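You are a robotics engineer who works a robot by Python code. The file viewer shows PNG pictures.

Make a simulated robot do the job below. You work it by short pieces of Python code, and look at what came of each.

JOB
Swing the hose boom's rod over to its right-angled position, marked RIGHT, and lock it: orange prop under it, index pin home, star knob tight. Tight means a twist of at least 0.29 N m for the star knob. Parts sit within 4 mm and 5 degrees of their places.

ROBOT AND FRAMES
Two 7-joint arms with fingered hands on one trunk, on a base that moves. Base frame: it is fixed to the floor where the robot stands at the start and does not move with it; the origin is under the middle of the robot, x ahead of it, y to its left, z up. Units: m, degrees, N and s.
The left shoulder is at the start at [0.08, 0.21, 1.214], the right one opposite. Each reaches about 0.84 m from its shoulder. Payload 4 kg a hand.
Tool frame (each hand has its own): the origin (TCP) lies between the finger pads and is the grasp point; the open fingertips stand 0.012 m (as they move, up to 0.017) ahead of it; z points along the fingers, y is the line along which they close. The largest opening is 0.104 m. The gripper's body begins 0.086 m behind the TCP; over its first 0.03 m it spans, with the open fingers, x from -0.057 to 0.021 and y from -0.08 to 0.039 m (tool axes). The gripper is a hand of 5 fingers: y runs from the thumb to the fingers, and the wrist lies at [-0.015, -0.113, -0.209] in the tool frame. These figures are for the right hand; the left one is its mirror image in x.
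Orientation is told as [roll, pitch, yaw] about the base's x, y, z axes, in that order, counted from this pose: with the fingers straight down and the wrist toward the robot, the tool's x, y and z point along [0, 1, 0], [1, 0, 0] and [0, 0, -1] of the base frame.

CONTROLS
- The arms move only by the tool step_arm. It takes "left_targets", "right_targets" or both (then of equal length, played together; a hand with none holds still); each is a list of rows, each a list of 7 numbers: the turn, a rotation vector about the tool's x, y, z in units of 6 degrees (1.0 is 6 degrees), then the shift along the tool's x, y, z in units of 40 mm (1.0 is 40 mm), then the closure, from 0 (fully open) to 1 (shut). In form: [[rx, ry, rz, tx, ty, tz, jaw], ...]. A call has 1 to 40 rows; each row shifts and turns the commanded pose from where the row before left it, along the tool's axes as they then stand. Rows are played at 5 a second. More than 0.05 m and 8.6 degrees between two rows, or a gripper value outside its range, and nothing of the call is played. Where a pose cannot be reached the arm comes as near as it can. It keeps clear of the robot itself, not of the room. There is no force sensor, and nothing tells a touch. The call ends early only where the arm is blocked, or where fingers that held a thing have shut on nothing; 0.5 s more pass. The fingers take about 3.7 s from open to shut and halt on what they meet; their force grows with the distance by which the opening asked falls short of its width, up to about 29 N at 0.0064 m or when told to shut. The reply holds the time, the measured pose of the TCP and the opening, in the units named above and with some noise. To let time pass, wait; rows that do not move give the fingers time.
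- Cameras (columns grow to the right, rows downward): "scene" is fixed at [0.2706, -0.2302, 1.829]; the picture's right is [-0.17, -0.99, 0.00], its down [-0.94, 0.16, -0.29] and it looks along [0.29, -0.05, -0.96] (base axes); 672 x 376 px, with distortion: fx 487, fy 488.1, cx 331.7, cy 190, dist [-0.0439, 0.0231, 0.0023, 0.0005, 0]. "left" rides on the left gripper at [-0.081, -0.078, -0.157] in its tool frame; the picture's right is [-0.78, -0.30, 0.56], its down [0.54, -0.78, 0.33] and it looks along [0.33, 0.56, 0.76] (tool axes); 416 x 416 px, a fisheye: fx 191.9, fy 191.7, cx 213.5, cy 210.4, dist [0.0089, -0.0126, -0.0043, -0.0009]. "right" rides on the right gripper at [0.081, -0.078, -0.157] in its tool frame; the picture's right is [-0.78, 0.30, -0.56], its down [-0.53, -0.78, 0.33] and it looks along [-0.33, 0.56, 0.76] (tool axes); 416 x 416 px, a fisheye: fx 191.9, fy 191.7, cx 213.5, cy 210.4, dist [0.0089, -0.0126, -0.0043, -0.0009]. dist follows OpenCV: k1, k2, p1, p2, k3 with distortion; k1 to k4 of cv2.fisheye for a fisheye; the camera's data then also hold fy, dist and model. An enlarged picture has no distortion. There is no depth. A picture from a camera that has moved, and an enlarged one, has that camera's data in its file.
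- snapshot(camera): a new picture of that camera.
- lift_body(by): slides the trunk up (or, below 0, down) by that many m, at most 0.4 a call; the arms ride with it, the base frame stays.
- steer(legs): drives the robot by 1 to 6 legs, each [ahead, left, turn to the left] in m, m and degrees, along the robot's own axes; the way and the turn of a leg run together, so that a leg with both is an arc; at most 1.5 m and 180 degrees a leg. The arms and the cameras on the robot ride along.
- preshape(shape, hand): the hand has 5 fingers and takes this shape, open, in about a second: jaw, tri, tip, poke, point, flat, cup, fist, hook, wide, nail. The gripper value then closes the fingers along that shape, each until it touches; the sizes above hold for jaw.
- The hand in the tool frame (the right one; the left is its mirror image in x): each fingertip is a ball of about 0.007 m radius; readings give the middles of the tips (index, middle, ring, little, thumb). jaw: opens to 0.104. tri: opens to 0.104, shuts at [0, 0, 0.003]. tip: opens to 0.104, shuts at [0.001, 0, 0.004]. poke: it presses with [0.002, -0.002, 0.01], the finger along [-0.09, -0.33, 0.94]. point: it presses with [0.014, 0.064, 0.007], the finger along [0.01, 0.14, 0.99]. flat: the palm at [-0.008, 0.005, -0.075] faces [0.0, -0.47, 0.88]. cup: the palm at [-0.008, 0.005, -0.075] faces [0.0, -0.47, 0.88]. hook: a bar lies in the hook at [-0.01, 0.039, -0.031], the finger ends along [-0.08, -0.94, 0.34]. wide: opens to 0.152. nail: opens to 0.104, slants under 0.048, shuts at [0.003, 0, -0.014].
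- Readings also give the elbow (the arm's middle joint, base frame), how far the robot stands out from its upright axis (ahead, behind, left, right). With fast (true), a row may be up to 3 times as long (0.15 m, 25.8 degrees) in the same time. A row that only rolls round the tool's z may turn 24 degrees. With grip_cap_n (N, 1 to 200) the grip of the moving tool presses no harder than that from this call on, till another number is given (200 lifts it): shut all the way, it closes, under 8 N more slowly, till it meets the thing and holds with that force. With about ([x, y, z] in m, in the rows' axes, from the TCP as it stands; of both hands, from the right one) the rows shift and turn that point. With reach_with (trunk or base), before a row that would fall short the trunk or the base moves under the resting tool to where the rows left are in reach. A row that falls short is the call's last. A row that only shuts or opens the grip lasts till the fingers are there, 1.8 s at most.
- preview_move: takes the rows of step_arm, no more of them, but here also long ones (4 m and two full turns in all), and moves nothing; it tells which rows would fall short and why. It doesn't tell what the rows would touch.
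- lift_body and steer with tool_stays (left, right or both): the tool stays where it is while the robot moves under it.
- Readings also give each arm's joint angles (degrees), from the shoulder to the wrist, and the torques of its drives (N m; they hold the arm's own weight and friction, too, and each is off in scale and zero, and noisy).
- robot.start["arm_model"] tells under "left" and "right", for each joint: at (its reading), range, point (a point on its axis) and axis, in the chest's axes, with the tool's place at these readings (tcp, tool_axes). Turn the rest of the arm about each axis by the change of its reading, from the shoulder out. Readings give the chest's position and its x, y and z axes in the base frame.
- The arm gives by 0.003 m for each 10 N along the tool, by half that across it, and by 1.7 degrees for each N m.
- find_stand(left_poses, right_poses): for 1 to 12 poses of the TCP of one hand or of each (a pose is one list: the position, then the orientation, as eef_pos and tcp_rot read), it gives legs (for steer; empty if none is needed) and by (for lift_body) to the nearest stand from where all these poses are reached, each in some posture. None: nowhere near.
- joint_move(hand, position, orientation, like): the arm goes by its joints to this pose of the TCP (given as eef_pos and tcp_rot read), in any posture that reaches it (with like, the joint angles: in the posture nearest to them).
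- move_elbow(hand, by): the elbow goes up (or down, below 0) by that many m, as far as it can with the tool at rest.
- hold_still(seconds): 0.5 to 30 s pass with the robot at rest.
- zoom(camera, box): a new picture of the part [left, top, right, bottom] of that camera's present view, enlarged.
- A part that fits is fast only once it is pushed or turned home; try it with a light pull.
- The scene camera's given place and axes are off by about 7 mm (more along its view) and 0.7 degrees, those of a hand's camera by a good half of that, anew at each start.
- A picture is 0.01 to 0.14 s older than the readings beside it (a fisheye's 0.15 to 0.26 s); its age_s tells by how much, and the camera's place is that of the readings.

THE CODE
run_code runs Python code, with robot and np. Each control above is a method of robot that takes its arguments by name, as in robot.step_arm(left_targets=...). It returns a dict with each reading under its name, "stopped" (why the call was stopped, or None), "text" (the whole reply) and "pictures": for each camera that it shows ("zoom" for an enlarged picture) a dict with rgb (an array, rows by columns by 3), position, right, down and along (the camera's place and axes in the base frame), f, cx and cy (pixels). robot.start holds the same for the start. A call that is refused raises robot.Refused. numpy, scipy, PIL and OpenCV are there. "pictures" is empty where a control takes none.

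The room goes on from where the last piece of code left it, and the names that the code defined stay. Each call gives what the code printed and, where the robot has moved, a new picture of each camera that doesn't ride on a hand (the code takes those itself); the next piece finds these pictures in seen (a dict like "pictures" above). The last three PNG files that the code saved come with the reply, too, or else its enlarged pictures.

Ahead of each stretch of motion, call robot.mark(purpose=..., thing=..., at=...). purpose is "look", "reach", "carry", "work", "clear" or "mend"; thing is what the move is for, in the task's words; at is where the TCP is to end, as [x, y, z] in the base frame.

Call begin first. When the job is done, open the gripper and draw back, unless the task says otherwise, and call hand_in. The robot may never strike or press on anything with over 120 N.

Request:
begin()

```text
The code runs in /workdir/runs/start0.
t: 0.0
left_eef_pos: [0.4256, -0.0408, 1.1874]
left_tcp_rot: [0.3, 0.1, -0.1]
left_width: 0.1038
left_shape: jaw
left_fingertips: [[-0.0063, 0.0585, 0.0031], [0.0104, 0.0595, 0.0041], [0.0281, 0.0607, 0.0001], [0.0428, 0.0571, -0.0186], [0.0005, -0.0593, 0.0017]]
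left_joint angles: [-69.7, 78.0, 29.4, 95.1, -68.5, -113.4, -5.1]
left_joint torques: [-0.37, 12.38, -3.17, 2.14, -0.08, 0.89, 0.05]
left_elbow: [0.1711, -0.0662, 1.135]
right_eef_pos: [0.3394, -0.4503, 1.1527]
right_tcp_rot: [0.1, 0.1, 0.0]
right_width: 0.1037
right_shape: jaw
right_fingertips: [[0.0064, 0.0578, 0.0025], [-0.0115, 0.0595, 0.0036], [-0.0285, 0.0595, -0.0001], [-0.0423, 0.0567, -0.0191], [-0.0003, -0.0587, 0.0013]]
right_joint angles: [86.1, 70.2, -28.9, 106.4, 77.4, -115.3, 0.7]
right_joint torques: [-0.17, 9.35, 2.66, 0.49, -0.12, 0.91, 0.03]
right_elbow: [0.0924, -0.4869, 1.097]
trunk travel left (down, up): [-0.589, 0.251]
robot x, y, heading: [0.0032, -0.001, -0.1]
stands out: [0.502, 0.27, 0.29, 0.552]
chest position: [0.0027, -0.0023, 1.214]
chest axes: [[1.0, 0.0, -0.0017], [0.0, 1.0, 0.0021], [0.0017, -0.0021, 1.0]]
at 0 s; pictures: scene
```

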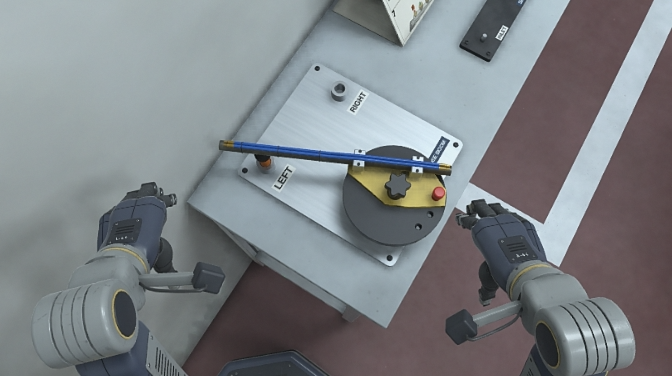

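```python
from PIL import Image
import json
print(robot.start.keys())
print(robot.start['arm_model'])
print({k:v for k,v in robot.start['pictures']['scene'].items() if k!='rgb'})
def save(p,n):
    Image.fromarray(p['rgb']).save(n)
z1=robot.zoom(camera='scene',box=[200,40,480,280]);save(z1['pictures']['zoom'],'z1.png')
z2=robot.zoom(camera='scene',box=[335,130,465,260]);save(z2['pictures']['zoom'],'z2.png')
z3=robot.zoom(camera='scene',box=[320,0,540,110]);save(z3['pictures']['zoom'],'z3.png')
print({k:v for k,v in z1['pictures']['zoom'].items() if k!='rgb'}, z1['pictures']['zoom']['rgb'].shape)
```

```text
dict_keys(['stopped', 'text', 't', 'left_eef_pos', 'left_tcp_rot', 'left_width', 'left_shape', 'left_fingertips', 'left_joint angles', 'left_joint torques', 'left_elbow', 'right_eef_pos', 'right_tcp_rot', 'right_width', 'right_shape', 'right_fingertips', 'right_joint angles', 'right_joint torques', 'right_elbow', 'trunk travel left (down, up)', 'robot x, y, heading', 'stands out', 'chest position', 'chest axes', 'pictures', 'arm_model'])
{'left': {'at': [-69.74, 78.04, 29.38, 95.05, -68.51, -113.42, -5.08], 'range': [[-107.0, 107.0], [-66.0, 124.0], [-147.0, 147.0], [2.0, 147.0], [-164.0, 164.0], [-115.0, 115.0], [-172.0, 172.0]], 'point': [[0.0778, 0.2127, 0.0698], [0.078, 0.2126, -0.0002], [0.1085, 0.1299, -0.0186], [0.1693, -0.0629, -0.0787], [0.2086, -0.0367, 0.0072], [0.3084, -0.0197, 0.1843], [0.3506, -0.0199, 0.1285]], 'axis': [[-0.0017, 0.0021, 1.0], [-0.9381, -0.3463, -0.0008], [-0.3391, 0.9182, 0.2047], [-0.7831, -0.3961, 0.4794], [-0.4894, -0.0831, -0.8681], [0.0702, -0.996, 0.0558], [-0.6031, 0.0022, 0.7977]], 'slides': [False, False, False, False, False, False, False], 'tcp': [0.4222, -0.0353, -0.0247], 'tool_axes': [[0.0005, 1.0, -0.0024], [1.0, -0.0005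, 0.0015], [0.0015, -0.0024, -1.0]]}, 'right': {'at': [86.14, 70.19, -28.91, 106.38, 77.41, -115.3, 0.7], 'range': [[-107.0, 107.0], [-66.0, 124.0], [-147.0, 147.0], [2.0, 147.0], [-164.0, 164.0], [-115.0, 115.0], [-172.0, 172.0]], 'point': [[0.0778, -0.2073, 0.0707], [0.078, -0.2074, 0.0007], [0.0837, -0.292, -0.0296], [0.0871, -0.484, -0.1169], [0.1275, -0.4632, -0.03], [0.2218, -0.4604, 0.1509], [0.2641, -0.4606, 0.0951]], 'axis': [[0.0017, -0.0021, -1.0], [-0.9977, -0.0673, -0.0015], [0.0639, -0.9394, -0.3368], [-0.8631, -0.2214, 0.4539], [0.4626, 0.0138, 0.8864], [0.0096, -0.9999, 0.0106], [0.6037, -0.0026, -0.7972]], 'slides': [False, False, False, False, False, False, False], 'tcp': [0.3358, -0.4461, -0.0581], 'tool_axes': [[0.0001, 1.0, -0.0032], [1.0, -0.0001, 0.0023], [0.0023, -0.0032, -1.0]]}}
{'position': array([ 0.2706, -0.2302,  1.829 ]), 'right': array([-0.1676, -0.9859,  0.    ]), 'down': array([-0.9432,  0.1603, -0.291 ]), 'along': array([ 0.2869, -0.0488, -0.9567]), 'f': 487.0, 'cx': 331.7, 'cy': 190.0, 'fy': 488.1, 'dist': array([-0.0439,  0.0231,  0.0023,  0.0005,  0.    ]), 'model': 'radial', 'age_s': 0.074}
{'position': array([ 0.2706, -0.2302,  1.829 ]), 'right': array([-0.1676, -0.9859,  0.    ]), 'down': array([-0.9432,  0.1603, -0.291 ]), 'along': array([ 0.2869, -0.0488, -0.9567]), 'f': 762.5, 'cx': 322.9, 'cy': 236.5, 'age_s': 0.074} (378, 672, 3)
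at 0 s; pictures: z1.png, z2.png, z3.png
```

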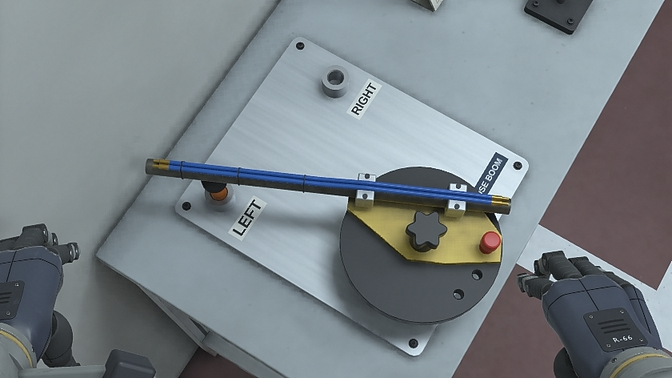

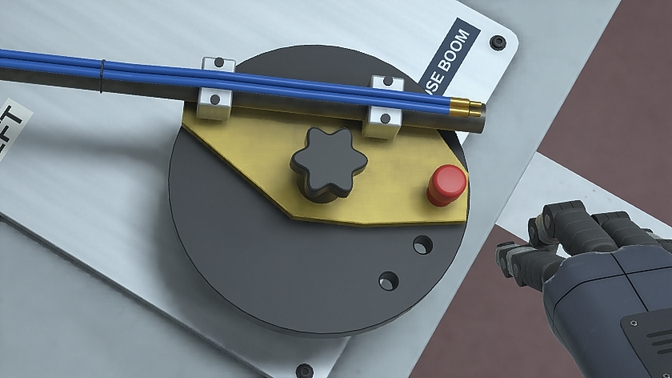

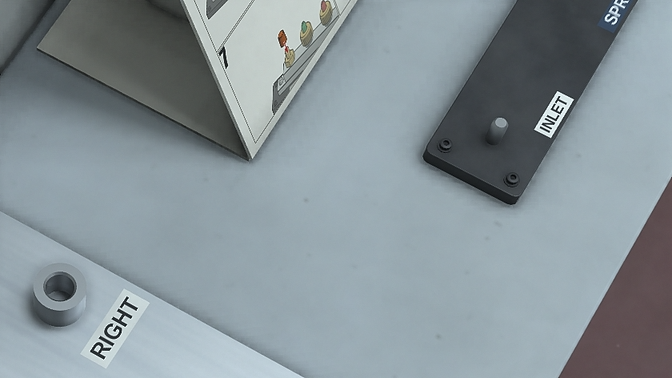

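```python
L0=robot.snapshot(camera='left')['pictures']['left'];R0=robot.snapshot(camera='right')['pictures']['right']
S0=robot.start['pictures']['scene']
im=np.hstack([L0['rgb'],R0['rgb']]);Image.fromarray(im).resize((1664,832),Image.LANCZOS).save('h.png')
z4=robot.zoom(camera='scene',box=[210,125,322,188]);save(z4['pictures']['zoom'],'z4.png')
z5=robot.zoom(camera='scene',box=[360,158,472,221]);save(z5['pictures']['zoom'],'z5.png')
print({k:v for k,v in L0.items() if k!='rgb'});print({k:v for k,v in R0.items() if k!='rgb'})
```

```text
{'position': array([ 0.3496, -0.1224,  1.3449]), 'right': array([-0.2973, -0.7753, -0.5572]), 'down': array([-0.7779,  0.5351, -0.3294]), 'along': array([ 0.5536,  0.3355, -0.7622]), 'f': 191.9, 'cx': 213.5, 'cy': 210.4, 'fy': 191.7, 'dist': array([ 0.0089, -0.0126, -0.0043, -0.0009]), 'model': 'fisheye', 'age_s': 0.17}
{'position': array([ 0.2616, -0.3702,  1.3104]), 'right': array([ 0.2963, -0.7771,  0.5553]), 'down': array([-0.7773, -0.534 , -0.3326]), 'along': array([ 0.555 , -0.3331, -0.7622]), 'f': 191.9, 'cx': 213.5, 'cy': 210.4, 'fy': 191.7, 'dist': array([ 0.0089, -0.0126, -0.0043, -0.0009]), 'model': 'fisheye', 'age_s': 0.246}
at 0 s; pictures: h.png, z4.png, z5.png
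```

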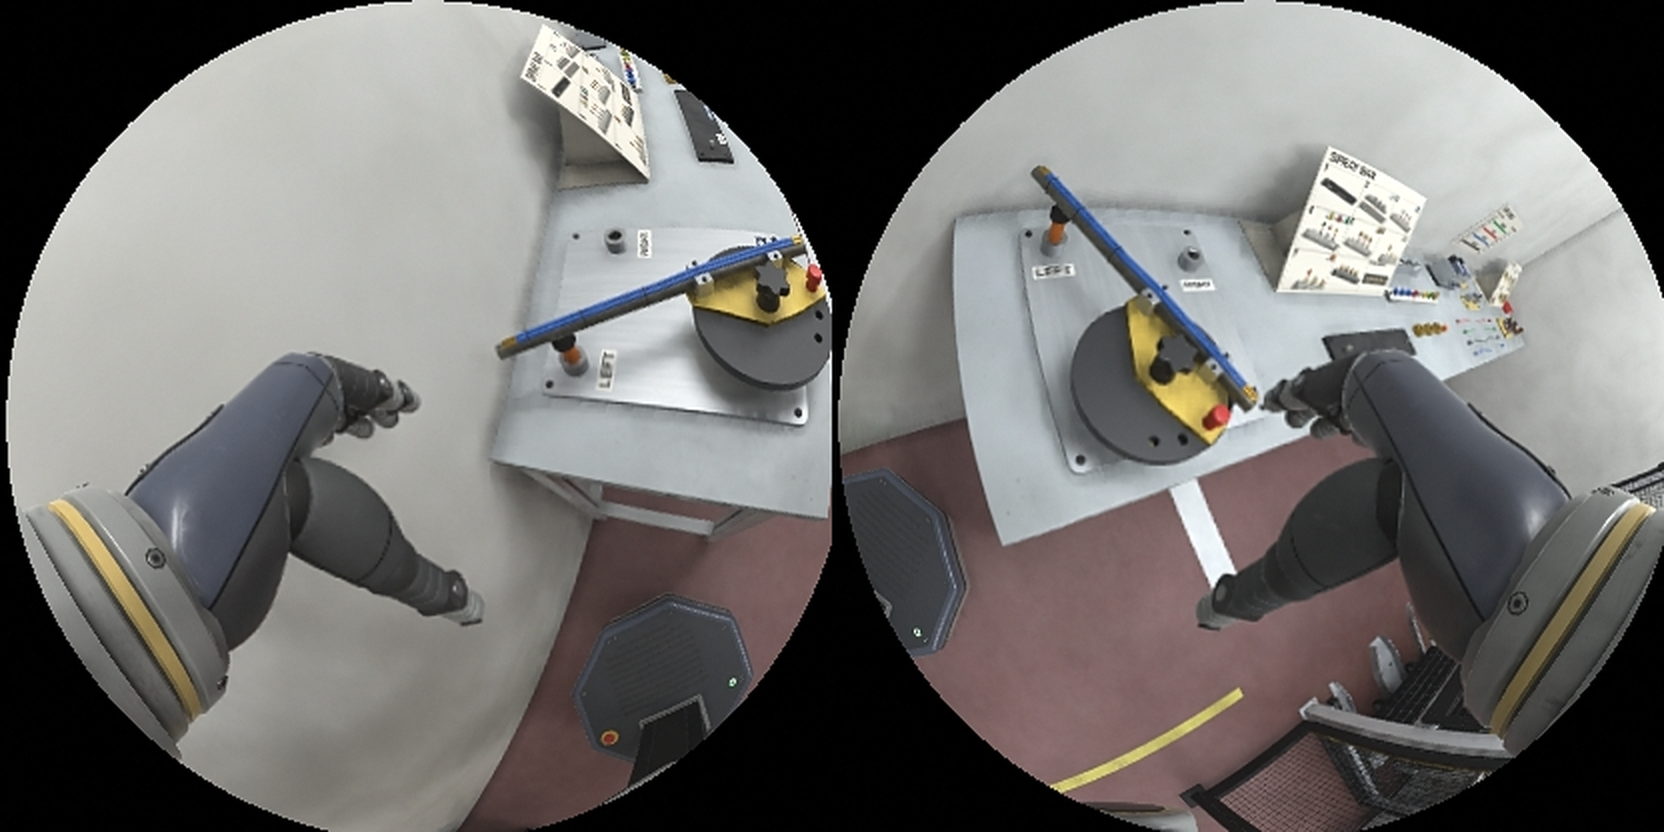

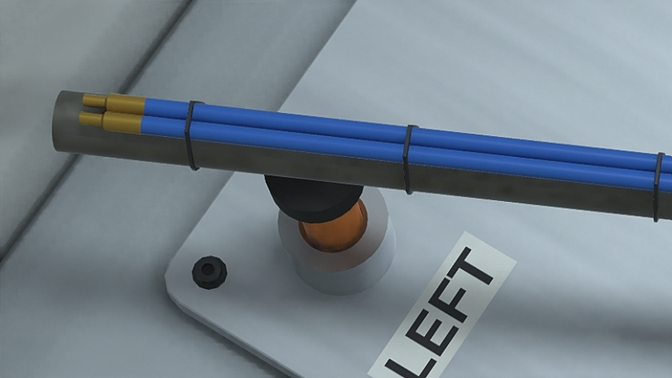

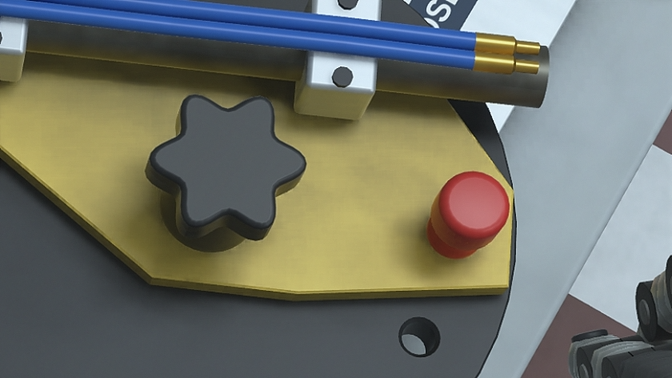

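```python
zl1=robot.zoom(camera='left',box=[240,135,320,215])['pictures']['zoom']
zl2=robot.zoom(camera='left',box=[336,110,416,200])['pictures']['zoom']
zr1=robot.zoom(camera='right',box=[85,75,155,145])['pictures']['zoom']
zr2=robot.zoom(camera='right',box=[125,140,220,235])['pictures']['zoom']
zr3=robot.zoom(camera='right',box=[145,95,215,165])['pictures']['zoom']
zl3=robot.zoom(camera='left',box=[275,90,345,160])['pictures']['zoom']
for z in (zl1,zl2,zr1,zr2): print({k:v for k,v in z.items() if k!='rgb'}, z['rgb'].shape)
def side(ps,n,s=2):
    im=np.hstack([p['rgb'] for p in ps]);Image.fromarray(im).resize((im.shape[1]*s,im.shape[0]*s),Image.LANCZOS).save(n)
side([zl1,zr1],'a.png');side([zl2,zr2],'b.png');side([zl3,zr3],'c.png')
```

```text
{'position': array([ 0.3496, -0.1224,  1.3449]), 'right': array([-0.2973, -0.7753, -0.5572]), 'down': array([-0.7779,  0.5351, -0.3294]), 'along': array([ 0.5536,  0.3355, -0.7622]), 'f': 798.9, 'cx': -111.0, 'cy': 383.7, 'age_s': 0.17} (416, 416, 3)
{'position': array([ 0.3496, -0.1224,  1.3449]), 'right': array([-0.2973, -0.7753, -0.5572]), 'down': array([-0.7779,  0.5351, -0.3294]), 'along': array([ 0.5536,  0.3355, -0.7622]), 'f': 199.9, 'cx': -12.8, 'cy': 428.4, 'age_s': 0.17} (416, 416, 3)
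{'position': array([ 0.2616, -0.3702,  1.3104]), 'right': array([ 0.2963, -0.7771,  0.5553]), 'down': array([-0.7773, -0.534 , -0.3326]), 'along': array([ 0.555 , -0.3331, -0.7622]), 'f': 580.1, 'cx': 600.9, 'cy': 628.5, 'age_s': 0.246} (416, 416, 3)
{'position': array([ 0.2616, -0.3702,  1.3104]), 'right': array([ 0.2963, -0.7771,  0.5553]), 'down': array([-0.7773, -0.534 , -0.3326]), 'along': array([ 0.555 , -0.3331, -0.7622]), 'f': 746.1, 'cx': 389.3, 'cy': 311.3, 'age_s': 0.246} (416, 416, 3)
at 0 s; pictures: a.png, b.png, c.png
```

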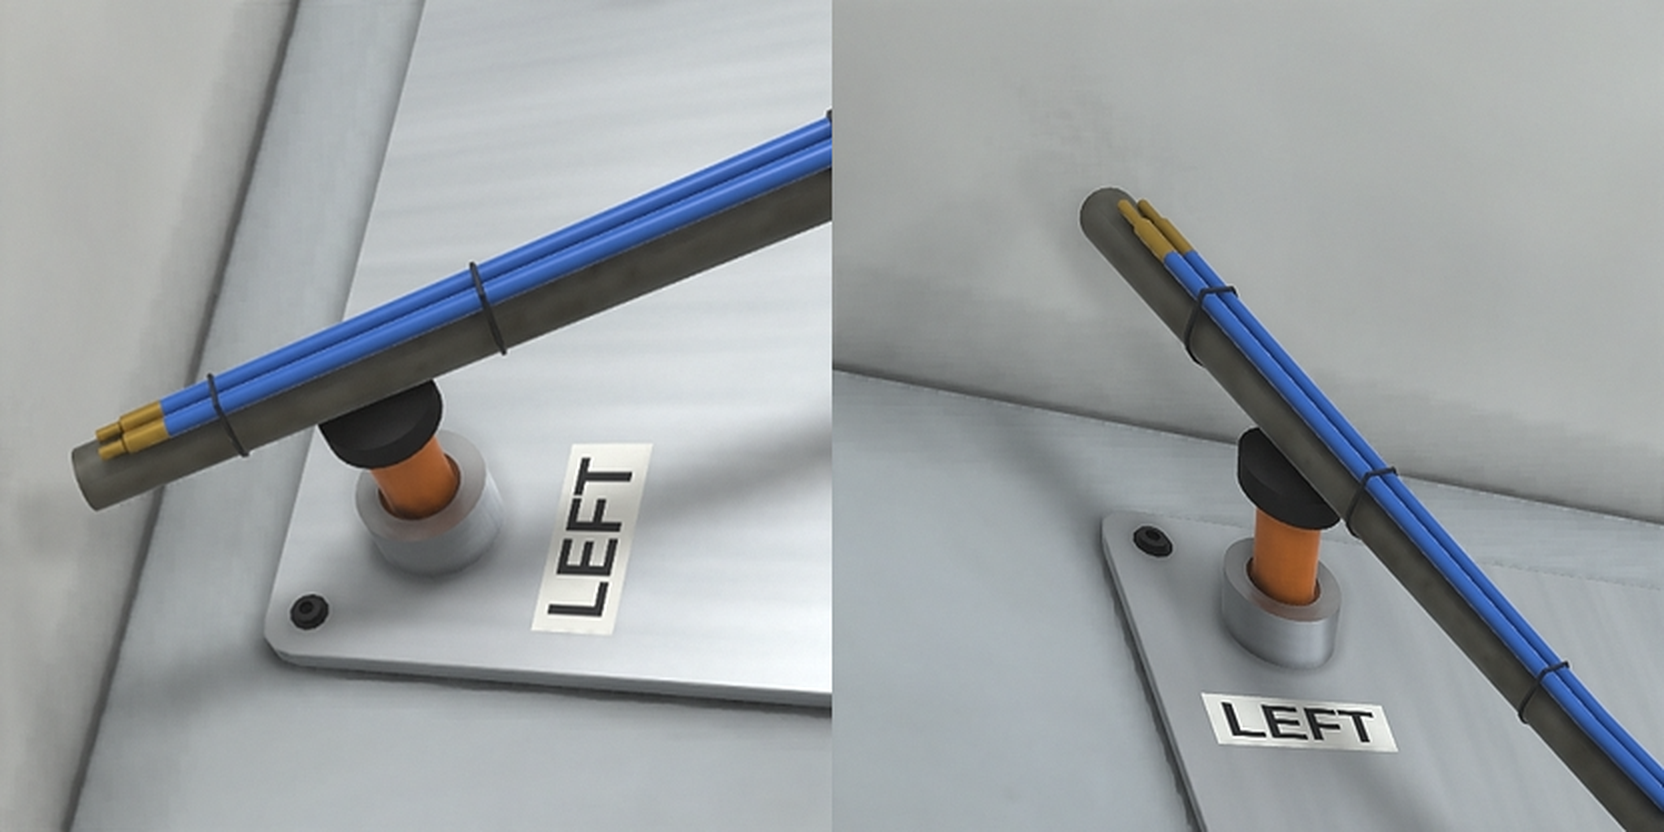

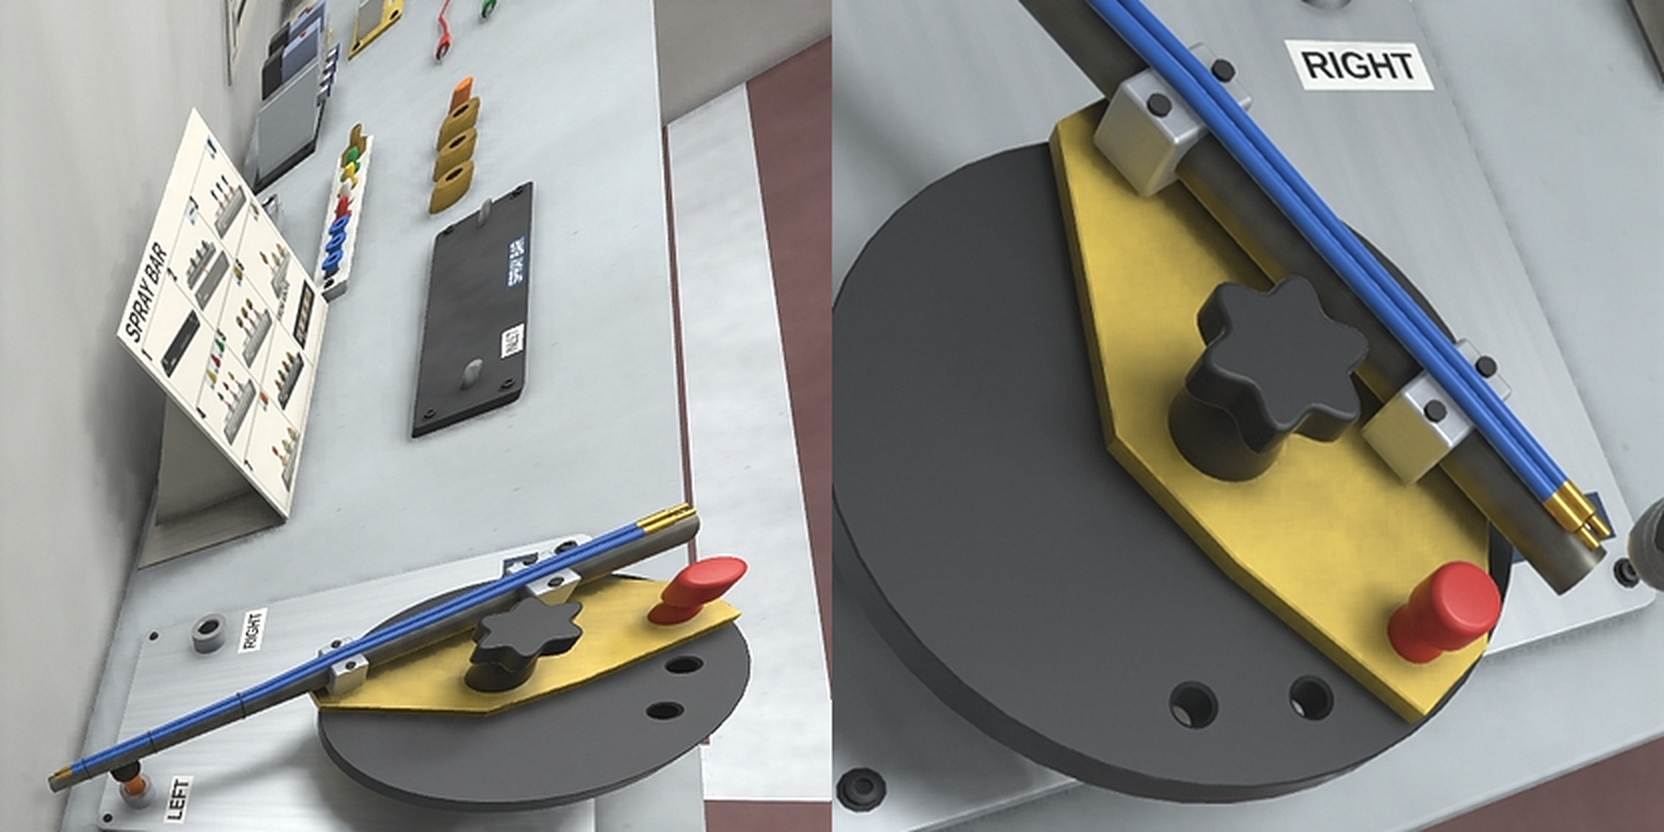

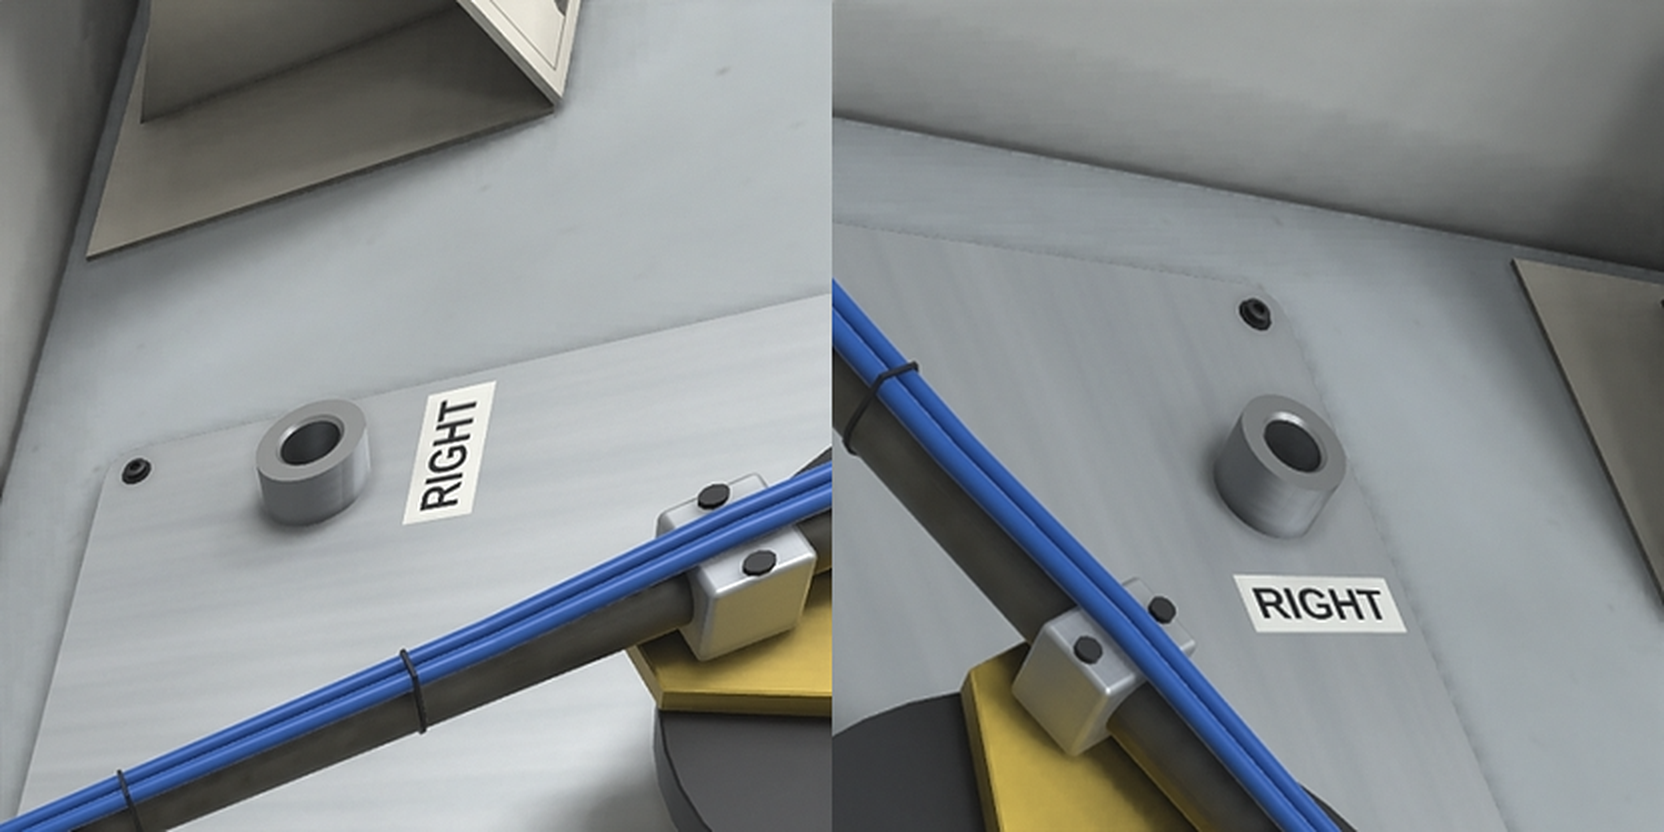

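```python
import cv2
from scipy.spatial.transform import Rotation as Rot
from scipy.optimize import least_squares
np.set_printoptions(precision=4,suppress=True,linewidth=160)
def camR(p):
    M=np.array([p['right'],p['down'],p['along']]).T
    U,_,Vt=np.linalg.svd(M);return U@Vt
def h2(u,v): return ((u%832+0.5)/2-0.5,(v+0.5)/2-0.5)
Z1,Z2,Z3,Z4,Z5=[z['pictures']['zoom'] for z in (z1,z2,z3,z4,z5)]
obs={
'A':[('l',zl1,h2(309,607)),('r',zr1,h2(1152,537)),('s',Z4,(208,269))],
'B':[('l',zl3,h2(135,467)),('r',zr3,h2(1257,310)),('s',Z1,(300,45))],
'sockR':[('l',zl3,h2(312,440)),('r',zr3,h2(1292,442)),('s',Z3,(59,285))],
'D':[('l',zl3,h2(759,562)),('r',zr3,h2(1088,649)),('r',zr2,h2(1159,104)),('s',Z2,(215,99))],
'E':[('l',zl3,h2(713,495)),('r',zr3,h2(1162,609)),('s',Z2,(219,62))],
'F':[('l',zl2,h2(556,582)),('r',zr2,h2(1436,410)),('s',Z2,(385,118)),('s',Z5,(342,76))],
'F2':[('r',zr2,h2(1486,366)),('s',Z2,(388,80))],
'knob':[('l',zl2,h2(531,625)),('r',zr2,h2(1285,353)),('s',Z5,(226,161))],
'pin':[('l',zl2,h2(713,573)),('r',zr2,h2(1464,598)),('s',Z5,(474,203))],
'hM':[('l',zl2,h2(684,664)),('r',zr2,h2(1311,697)),('s',Z5,(419,336))],
'hR':[('l',zl2,h2(664,710)),('r',zr2,h2(1193,704)),('s',Z2,(388,281))],
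'K':[('r',zr2,h2(861,787)),('s',Z1,(413,343))],
'L':[('r',zr2,h2(1628,570)),('s',Z2,(498,41)),('l',zl2,h2(567,545))],
'lab1':[('l',zl1,h2(572,445)),('r',zr1,h2(1384,705)),('s',Z4,(466,231))],
'lab2':[('l',zl1,h2(653,443)),('r',zr1,h2(1398,752)),('s',Z4,(517,262))],
'lab3':[('l',zl3,h2(430,394)),('r',zr3,h2(1385,578)),('s',Z3,(124,289))],
'lab4':[('l',zl3,h2(496,381)),('r',zr3,h2(1407,632)),('s',Z3,(150,303))],
'lab5':[('l',zl3,h2(402,524)),('r',zr3,h2(1233,574)),('s',Z3,(81,354))],
'lab6':[('l',zl3,h2(471,513)),('r',zr3,h2(1254,632)),('s',Z3,(107,368))],
}
def proj(p,X,d=np.zeros(6)):
    R=camR(p)@Rot.from_rotvec(d[3:]).as_matrix();c=p['position']+camR(p)@d[:3]
    x=(np.asarray(X)-c)@R
    return np.stack([p['f']*x[...,0]/x[...,2]+p['cx'],p['f']*x[...,1]/x[...,2]+p['cy']],-1)
def ray(p,uv,d=np.zeros(6)):
    R=camR(p)@Rot.from_rotvec(d[3:]).as_matrix();c=p['position']+camR(p)@d[:3]
    v=R@np.array([(uv[0]-p['cx'])/p['f'],(uv[1]-p['cy'])/p['f'],1]);return c,v/np.linalg.norm(v)
def tri(rs):
    A=sum(np.eye(3)-np.outer(v,v) for c,v in rs);b=sum((np.eye(3)-np.outer(v,v))@c for c,v in rs)
    X=np.linalg.solve(A,b);return X,[np.linalg.norm(np.cross(X-c,v)) for c,v in rs]
names=list(obs)
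X0={n:tri([ray(p,uv) for k,p,uv in obs[n]]) for n in names}
for n in names: print(n,X0[n][0],np.array(X0[n][1]))
ci={'s':0,'l':1,'r':2}
def res(x):
    D=x[:18].reshape(3,6);P=x[18:].reshape(-1,3);r=[]
    for i,n in enumerate(names):
        for k,p,uv in obs[n]:
            c,v=ray(p,uv,D[ci[k]]);r+=list(np.cross(P[i]-c,v)/0.0004)
    r+=list(D[0]/np.array([.004,.004,.007,.007,.007,.007]))
    for j in (1,2): r+=list(D[j]/np.array([.0025,.0025,.004,.0045,.0045,.0045]))
    g=lambda n:P[names.index(n)][2]
    for grp in (['A','B','K','L'],['lab%d'%i for i in range(1,7)],['D','E','F','F2'],['hM','hR']):
        m=np.mean([g(n) for n in grp]);r+=[(g(n)-m)/0.0003 for n in grp]
    return np.array(r)
s=least_squares(res,np.r_[np.zeros(18),np.array([X0[n][0] for n in names]).ravel()])
D=s.x[:18].reshape(3,6);P=dict(zip(names,s.x[18:].reshape(-1,3)))
print(D,s.cost)
for n in names: print(n,P[n])
```

```text
A [ 0.6275 -0.1077  0.8722] [0.0028 0.0024 0.0035]
B [ 0.8416 -0.2968  0.8706] [0.0033 0.0003 0.0031]
sockR [ 0.7709 -0.3354  0.8923] [0.0045 0.0006 0.0043]
D [ 0.565  -0.3339  0.9749] [0.0032 0.0005 0.0004 0.0039]
E [ 0.5897 -0.3412  0.9755] [0.0031 0.0007 0.0037]
F [ 0.5345 -0.4389  0.9752] [0.0049 0.0029 0.0037 0.0037]
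F2 [ 0.5659 -0.4487  0.9655] [0.0022 0.0022]
knob [ 0.5065 -0.3948  0.9938] [0.0035 0.0021 0.0053]
pin [ 0.4849 -0.4702  0.9768] [0.0037 0.0025 0.0059]
hM [ 0.4555 -0.4538  0.9368] [0.0031 0.0027 0.0056]
hR [ 0.4356 -0.4263  0.9365] [0.0029 0.0027 0.0054]
K [ 0.4048 -0.3718  0.8326] [0.0015 0.0015]
L [ 0.6095 -0.5593  0.8709] [0.0024 0.0057 0.0035]
lab1 [ 0.6288 -0.1984  0.8678] [0.0029 0.0008 0.0028]
lab2 [ 0.6139 -0.2147  0.8679] [0.003  0.0014 0.0033]
lab3 [ 0.7738 -0.3845  0.8684] [0.0034 0.0007 0.0039]
lab4 [ 0.76   -0.4011  0.8671] [0.0034 0.0007 0.0038]
lab5 [ 0.7283 -0.3434  0.8674] [0.003  0.0001 0.003 ]
lab6 [ 0.714  -0.3599  0.8665] [0.0034 0.0007 0.0035]
[[ 0.0047  0.0029 -0.0039 -0.0034 -0.0001  0.0018]
 [ 0.0007 -0.0003 -0.0019  0.0006  0.0004 -0.0028]
 [-0.0016 -0.0027  0.0014 -0.0019  0.003  -0.0005]] 33.69857597469822
A [ 0.6215 -0.1114  0.879 ]
B [ 0.8318 -0.2981  0.8789]
sockR [ 0.7622 -0.336   0.9002]
D [ 0.5587 -0.3343  0.9826]
E [ 0.5833 -0.3416  0.9826]
F [ 0.5278 -0.4386  0.9827]
F2 [ 0.5526 -0.446   0.9827]
knob [ 0.5014 -0.3944  1.0007]
pin [ 0.4803 -0.4689  0.9835]
hM [ 0.4513 -0.4528  0.9442]
hR [ 0.4316 -0.4256  0.9442]
K [ 0.3919 -0.3698  0.879 ]
L [ 0.6033 -0.5571  0.879 ]
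lab1 [ 0.622  -0.2011  0.8762]
lab2 [ 0.6073 -0.2171  0.8763]
lab3 [ 0.7653 -0.3846  0.8763]
lab4 [ 0.7509 -0.4007  0.8762]
lab5 [ 0.7197 -0.3439  0.8762]
lab6 [ 0.7052 -0.36    0.8762]
at 0 s; pictures: none, as the robot has not moved
```

```python
def ray_any(p,uv,d=np.zeros(6)):
    if 'dist' in p:
        K=np.array([[p['f'],0,p['cx']],[0,p['fy'],p['cy']],[0,0,1]]);a=np.array([[uv]],float)
        n=(cv2.fisheye.undistortPoints(a,K,np.array(p['dist'])) if p['model']=='fisheye' else cv2.undistortPoints(a,K,np.array(p['dist'])))[0,0]
        uv=(n[0]*p['f']+p['cx'],n[1]*p['f']+p['cy'])
    return ray(p,uv,d)
def onz(p,uv,z,d):
    c,v=ray_any(p,uv,d);return c+v*(z-c[2])/v[2]
piv=P['knob'].copy();piv[2]=0
th0=np.radians(48.4);Wd=np.array([np.cos(th0),np.sin(th0),0]);Ud=np.array([np.sin(th0),-np.cos(th0),0])
uw=lambda X:np.array([(X-piv)@Ud,(X-piv)@Wd,X[2]])
c1=tri([ray_any(S0,(186,203),D[0]),ray_any(L0,h2(491,461),D[1]),ray_any(R0,h2(955,217),D[2])]);print(c1,uw(c1[0]))
c2=tri([ray_any(S0,(387,328),D[0]),ray_any(R0,h2(1004,546),D[2])]);print(c2,uw(c2[0]))
for uv in [(252,262),(185,362)]: print('wall foot',uw(onz(S0,uv,0,D[0])))
for uv in [(594,520),(470,830)]: print('wall foot',uw(onz(L0,h2(*uv),0,D[1])))
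print('robot',uw(np.zeros(3)))
for n in P: print(n,uw(P[n]))
c3=tri([ray(Z3,(250,160),D[0]),ray(zl3,h2(556,108),D[1])]);print('card',c3,uw(c3[0]))
c3=tri([ray(Z3,(37,48),D[0]),ray(zl3,h2(87,258),D[1])]);print('card',c3,uw(c3[0]))
c3=tri([ray_any(R0,h2(1329,147),D[2]),ray(zl2,h2(118,335),D[1])]);print('card top',c3,uw(c3[0]))
zp_r=robot.zoom(camera='right',box=[177,192,209,224])['pictures']['zoom']
zp_l=robot.zoom(camera='left',box=[392,126,416,150])['pictures']['zoom']
zk_r=robot.zoom(camera='right',box=[150,160,190,200])['pictures']['zoom']
zk_l=robot.zoom(camera='left',box=[368,124,402,158])['pictures']['zoom']
side([zp_l,zp_r],'a.png');side([zk_l,zk_r],'b.png')
```

```text
(array([0.5751, 0.0162, 0.8702]), [np.float64(0.001253037307830792), np.float64(0.0006166110007076951), np.float64(0.0012166615190900348)]) [-0.2175  0.356   0.8702]
(array([ 0.2636, -0.3399,  0.8711]), [np.float64(0.00029983336139919193), np.float64(0.00029983336139933976)]) [-0.214  -0.1171  0.8711]
wall foot [-0.2138  0.361   0.    ]
wall foot [-0.6359  0.363   0.    ]
wall foot [-0.2118  0.3616  0.    ]
wall foot [-1.6657  0.3156  0.    ]
robot [-0.6368 -0.0379  0.    ]
A [-0.0981  0.2914  0.879 ]
B [0.1831 0.2914 0.8789]
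sockR [0.1563 0.2169 0.9002]
D [0.003  0.0831 0.9826]
E [0.0262 0.0939 0.9826]
F [ 0.0491 -0.0154  0.9827]
F2 [ 0.0726 -0.0045  0.9827]
knob [0.     0.     1.0007]
pin [ 0.0337 -0.0697  0.9835]
hM [ 0.0013 -0.0769  0.9442]
hR [-0.0315 -0.0696  0.9442]
K [-0.0982 -0.0543  0.879 ]
L [ 0.1842 -0.0539  0.879 ]
lab1 [-0.0382  0.2247  0.8762]
lab2 [-0.0385  0.2029  0.8763]
lab3 [0.1908 0.1826 0.8763]
lab4 [0.1908 0.161  0.8762]
lab5 [0.1298 0.1828 0.8762]
lab6 [0.1296 0.161  0.8762]
card (array([ 0.8606, -0.4997,  0.8658]), [np.float64(8.789874660240444e-05), np.float64(8.78987466023445e-05)]) [0.3385 0.1597 0.8658]
card (array([ 0.9855, -0.3585,  0.8658]), [np.float64(0.00025037324491065287), np.float64(0.0002503732449108082)]) [0.3382 0.3484 0.8658]
card top (array([ 0.9557, -0.3888,  1.1268]), [np.float64(0.0003633690237438564), np.float64(0.00036336902374379756)]) [0.336  0.3059 1.1268]
at 0 s; pictures: a.png, b.png
```

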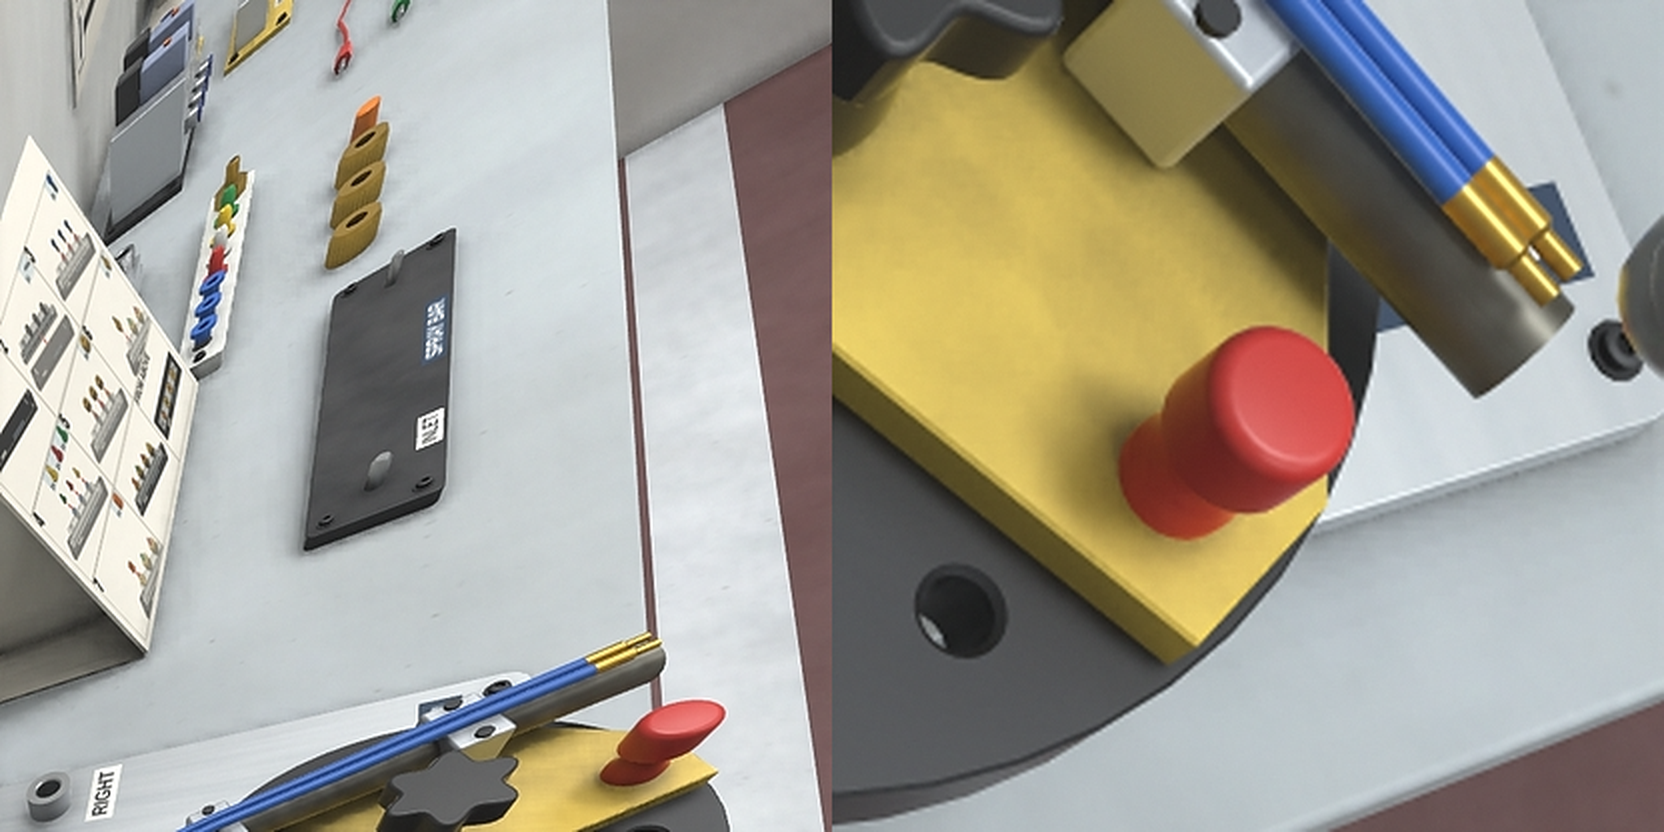

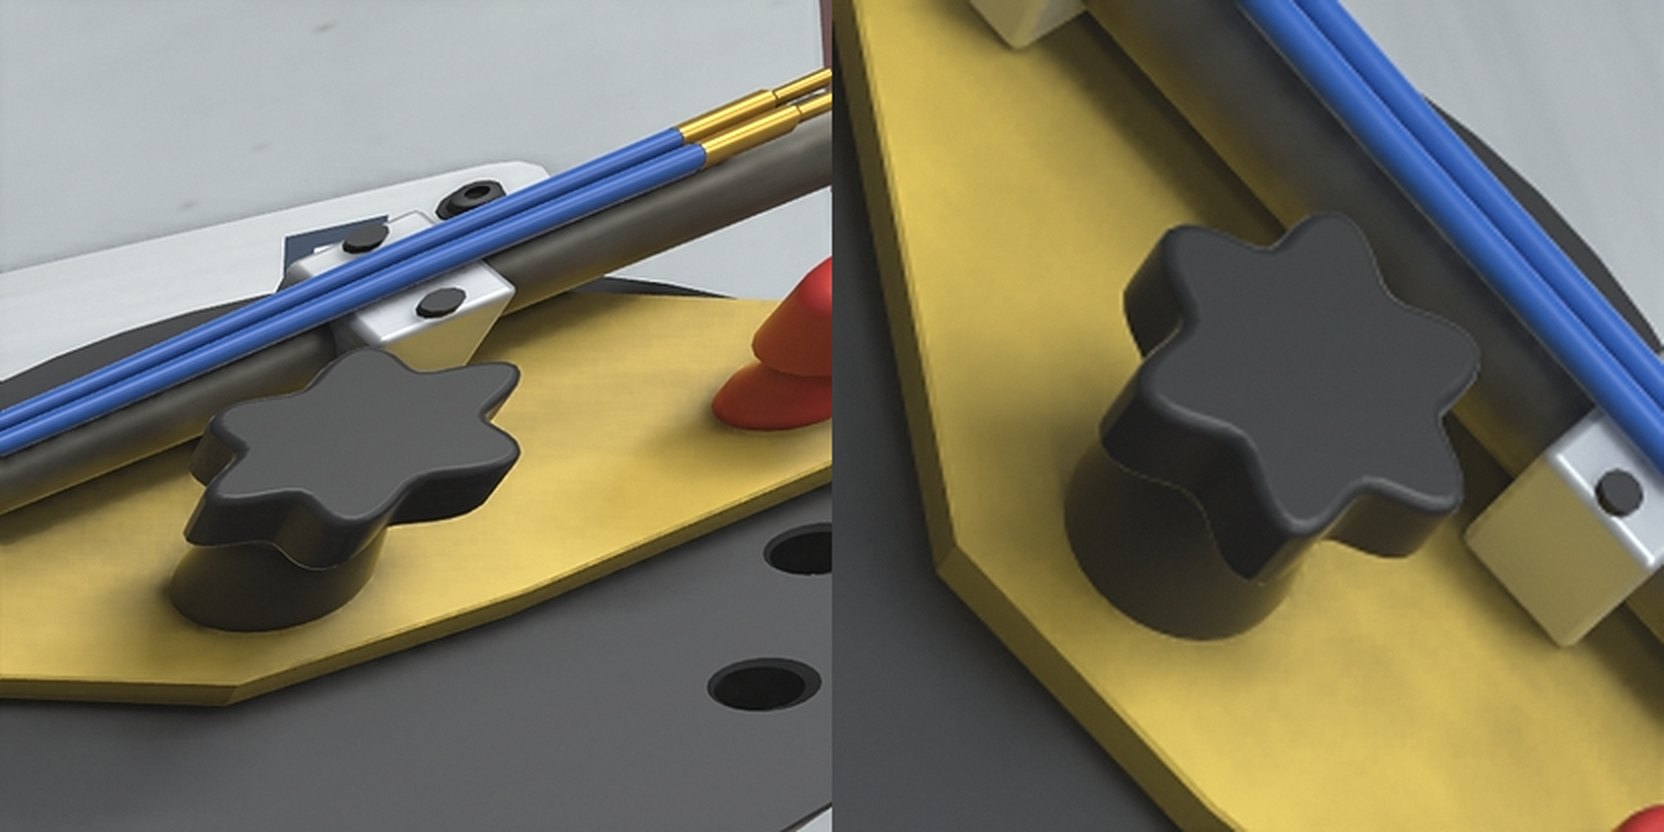

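```python
from PIL import ImageDraw
def circ(c,r,z,n=60):
    a=np.linspace(0,2*np.pi,n);return np.c_[c[0]+r*np.cos(a),c[1]+r*np.sin(a),np.full(n,z)]
def ov(p,curves,d=np.zeros(6),s=2):
    im=Image.fromarray(p['rgb']);im=im.resize((im.width*s,im.height*s),Image.LANCZOS);dr=ImageDraw.Draw(im)
    cols=['lime','cyan','yellow','magenta','white']
    for i,C in enumerate(curves):
        q=(proj(p,np.atleast_2d(C),d)+0.5)*s-0.5
        if len(q)==1: dr.ellipse([q[0,0]-3,q[0,1]-3,q[0,0]+3,q[0,1]+3],outline=cols[i%5])
        else: dr.line([tuple(x) for x in q],fill=cols[i%5],width=1)
    return im
def cat(ims,n):
    W=sum(i.width for i in ims);H=max(i.height for i in ims);o=Image.new('RGB',(W,H));x=0
    for i in ims:o.paste(i,(x,0));x+=i.width
    o.save(n)
lob=[onz(Z5,uv,0.9995,D[0]) for uv in [(306,163),(267,97),(186,96),(146,161),(185,228),(267,229)]]
kc=np.mean(lob,0);print(kc)
for l in lob: print(np.linalg.norm(l-kc),np.degrees(np.arctan2(*(l-kc)[[1,0]])))
print('yellow corner',tri([ray(zk_l,h2(236,688),D[1]),ray(zk_r,h2(957,545),D[2]),ray(Z5,(153,277),D[0])]))
print('yellow corner2',tri([ray(zp_r,h2(1199,642),D[2]),ray(Z5,(506,288),D[0])]))
print('brass',tri([ray(zp_r,h2(1457,192),D[2]),ray(Z5,(474,60),D[0]),ray(zk_l,h2(704,152),D[1])]))
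print('brass tip',tri([ray(zr1,h2(1170,257),D[2]),ray(Z4,(143,124),D[0]),ray(zl1,h2(166,428),D[1])]))
def rodpt(ang,s,off=0.0505,z=0.967):
    a=np.radians(ang);return piv+s*np.array([np.cos(a),np.sin(a),0])+off*np.array([np.sin(a),-np.cos(a),0])+[0,0,z]
sL=rodpt(73.5,0.2626);print(sL)
pinC=[circ(P['pin'],.009,.9825),circ(P['pin'],.009,.968),circ(P['pin'],.008,.953),circ(P['hM'],.006,.9442),circ(P['hM'],.0047,.9430)]
knC=[circ(P['knob'],.023,.9995),circ(P['knob'],.016,.9995),circ(P['knob'],.023,.987),circ(P['knob'],.015,.952)]
prC=[circ(sL,.017,.9002),circ(sL,.017,.8762),circ(sL,.0095,.9002),circ(sL,.015,.955),circ(sL,.015,.945)]
cat([ov(zp_r,pinC,D[2]),ov(zk_r,knC,D[2])],'a.png')
cat([ov(zl1,prC,D[1]),ov(zr1,prC,D[2])],'b.png')
cat([ov(Z4,prC,D[0])],'c.png')
```

```text
[ 0.5019 -0.3943  0.9995]
0.023922058445712206 -100.48089457902367
0.024393791314254183 -42.30457535231898
0.02374764521960744 18.693102700257793
0.02402503409123488 79.47361594379377
0.024369613850522453 137.84975508645775
0.02376886442235013 -161.24046521833952
yellow corner (array([ 0.4824, -0.3728,  0.9519]), [np.float64(0.00048041959723799923), np.float64(0.0004869515535461603), np.float64(0.0002420927608973559)])
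yellow corner2 (array([ 0.4588, -0.4801,  0.9576]), [np.float64(0.00047007659170330077), np.float64(0.00047007659170319045)])
brass (array([ 0.5249, -0.4792,  0.9851]), [np.float64(6.752973684736962e-05), np.float64(0.00035933818147552716), np.float64(0.00041131170359261823)])
brass tip (array([ 0.635 , -0.1094,  0.9806]), [np.float64(0.0002786088029118023), np.float64(0.0005564540814499544), np.float64(0.00030307804099902403)])
[ 0.6244 -0.157   0.967 ]
at 0 s; pictures: a.png, b.png, c.png
```

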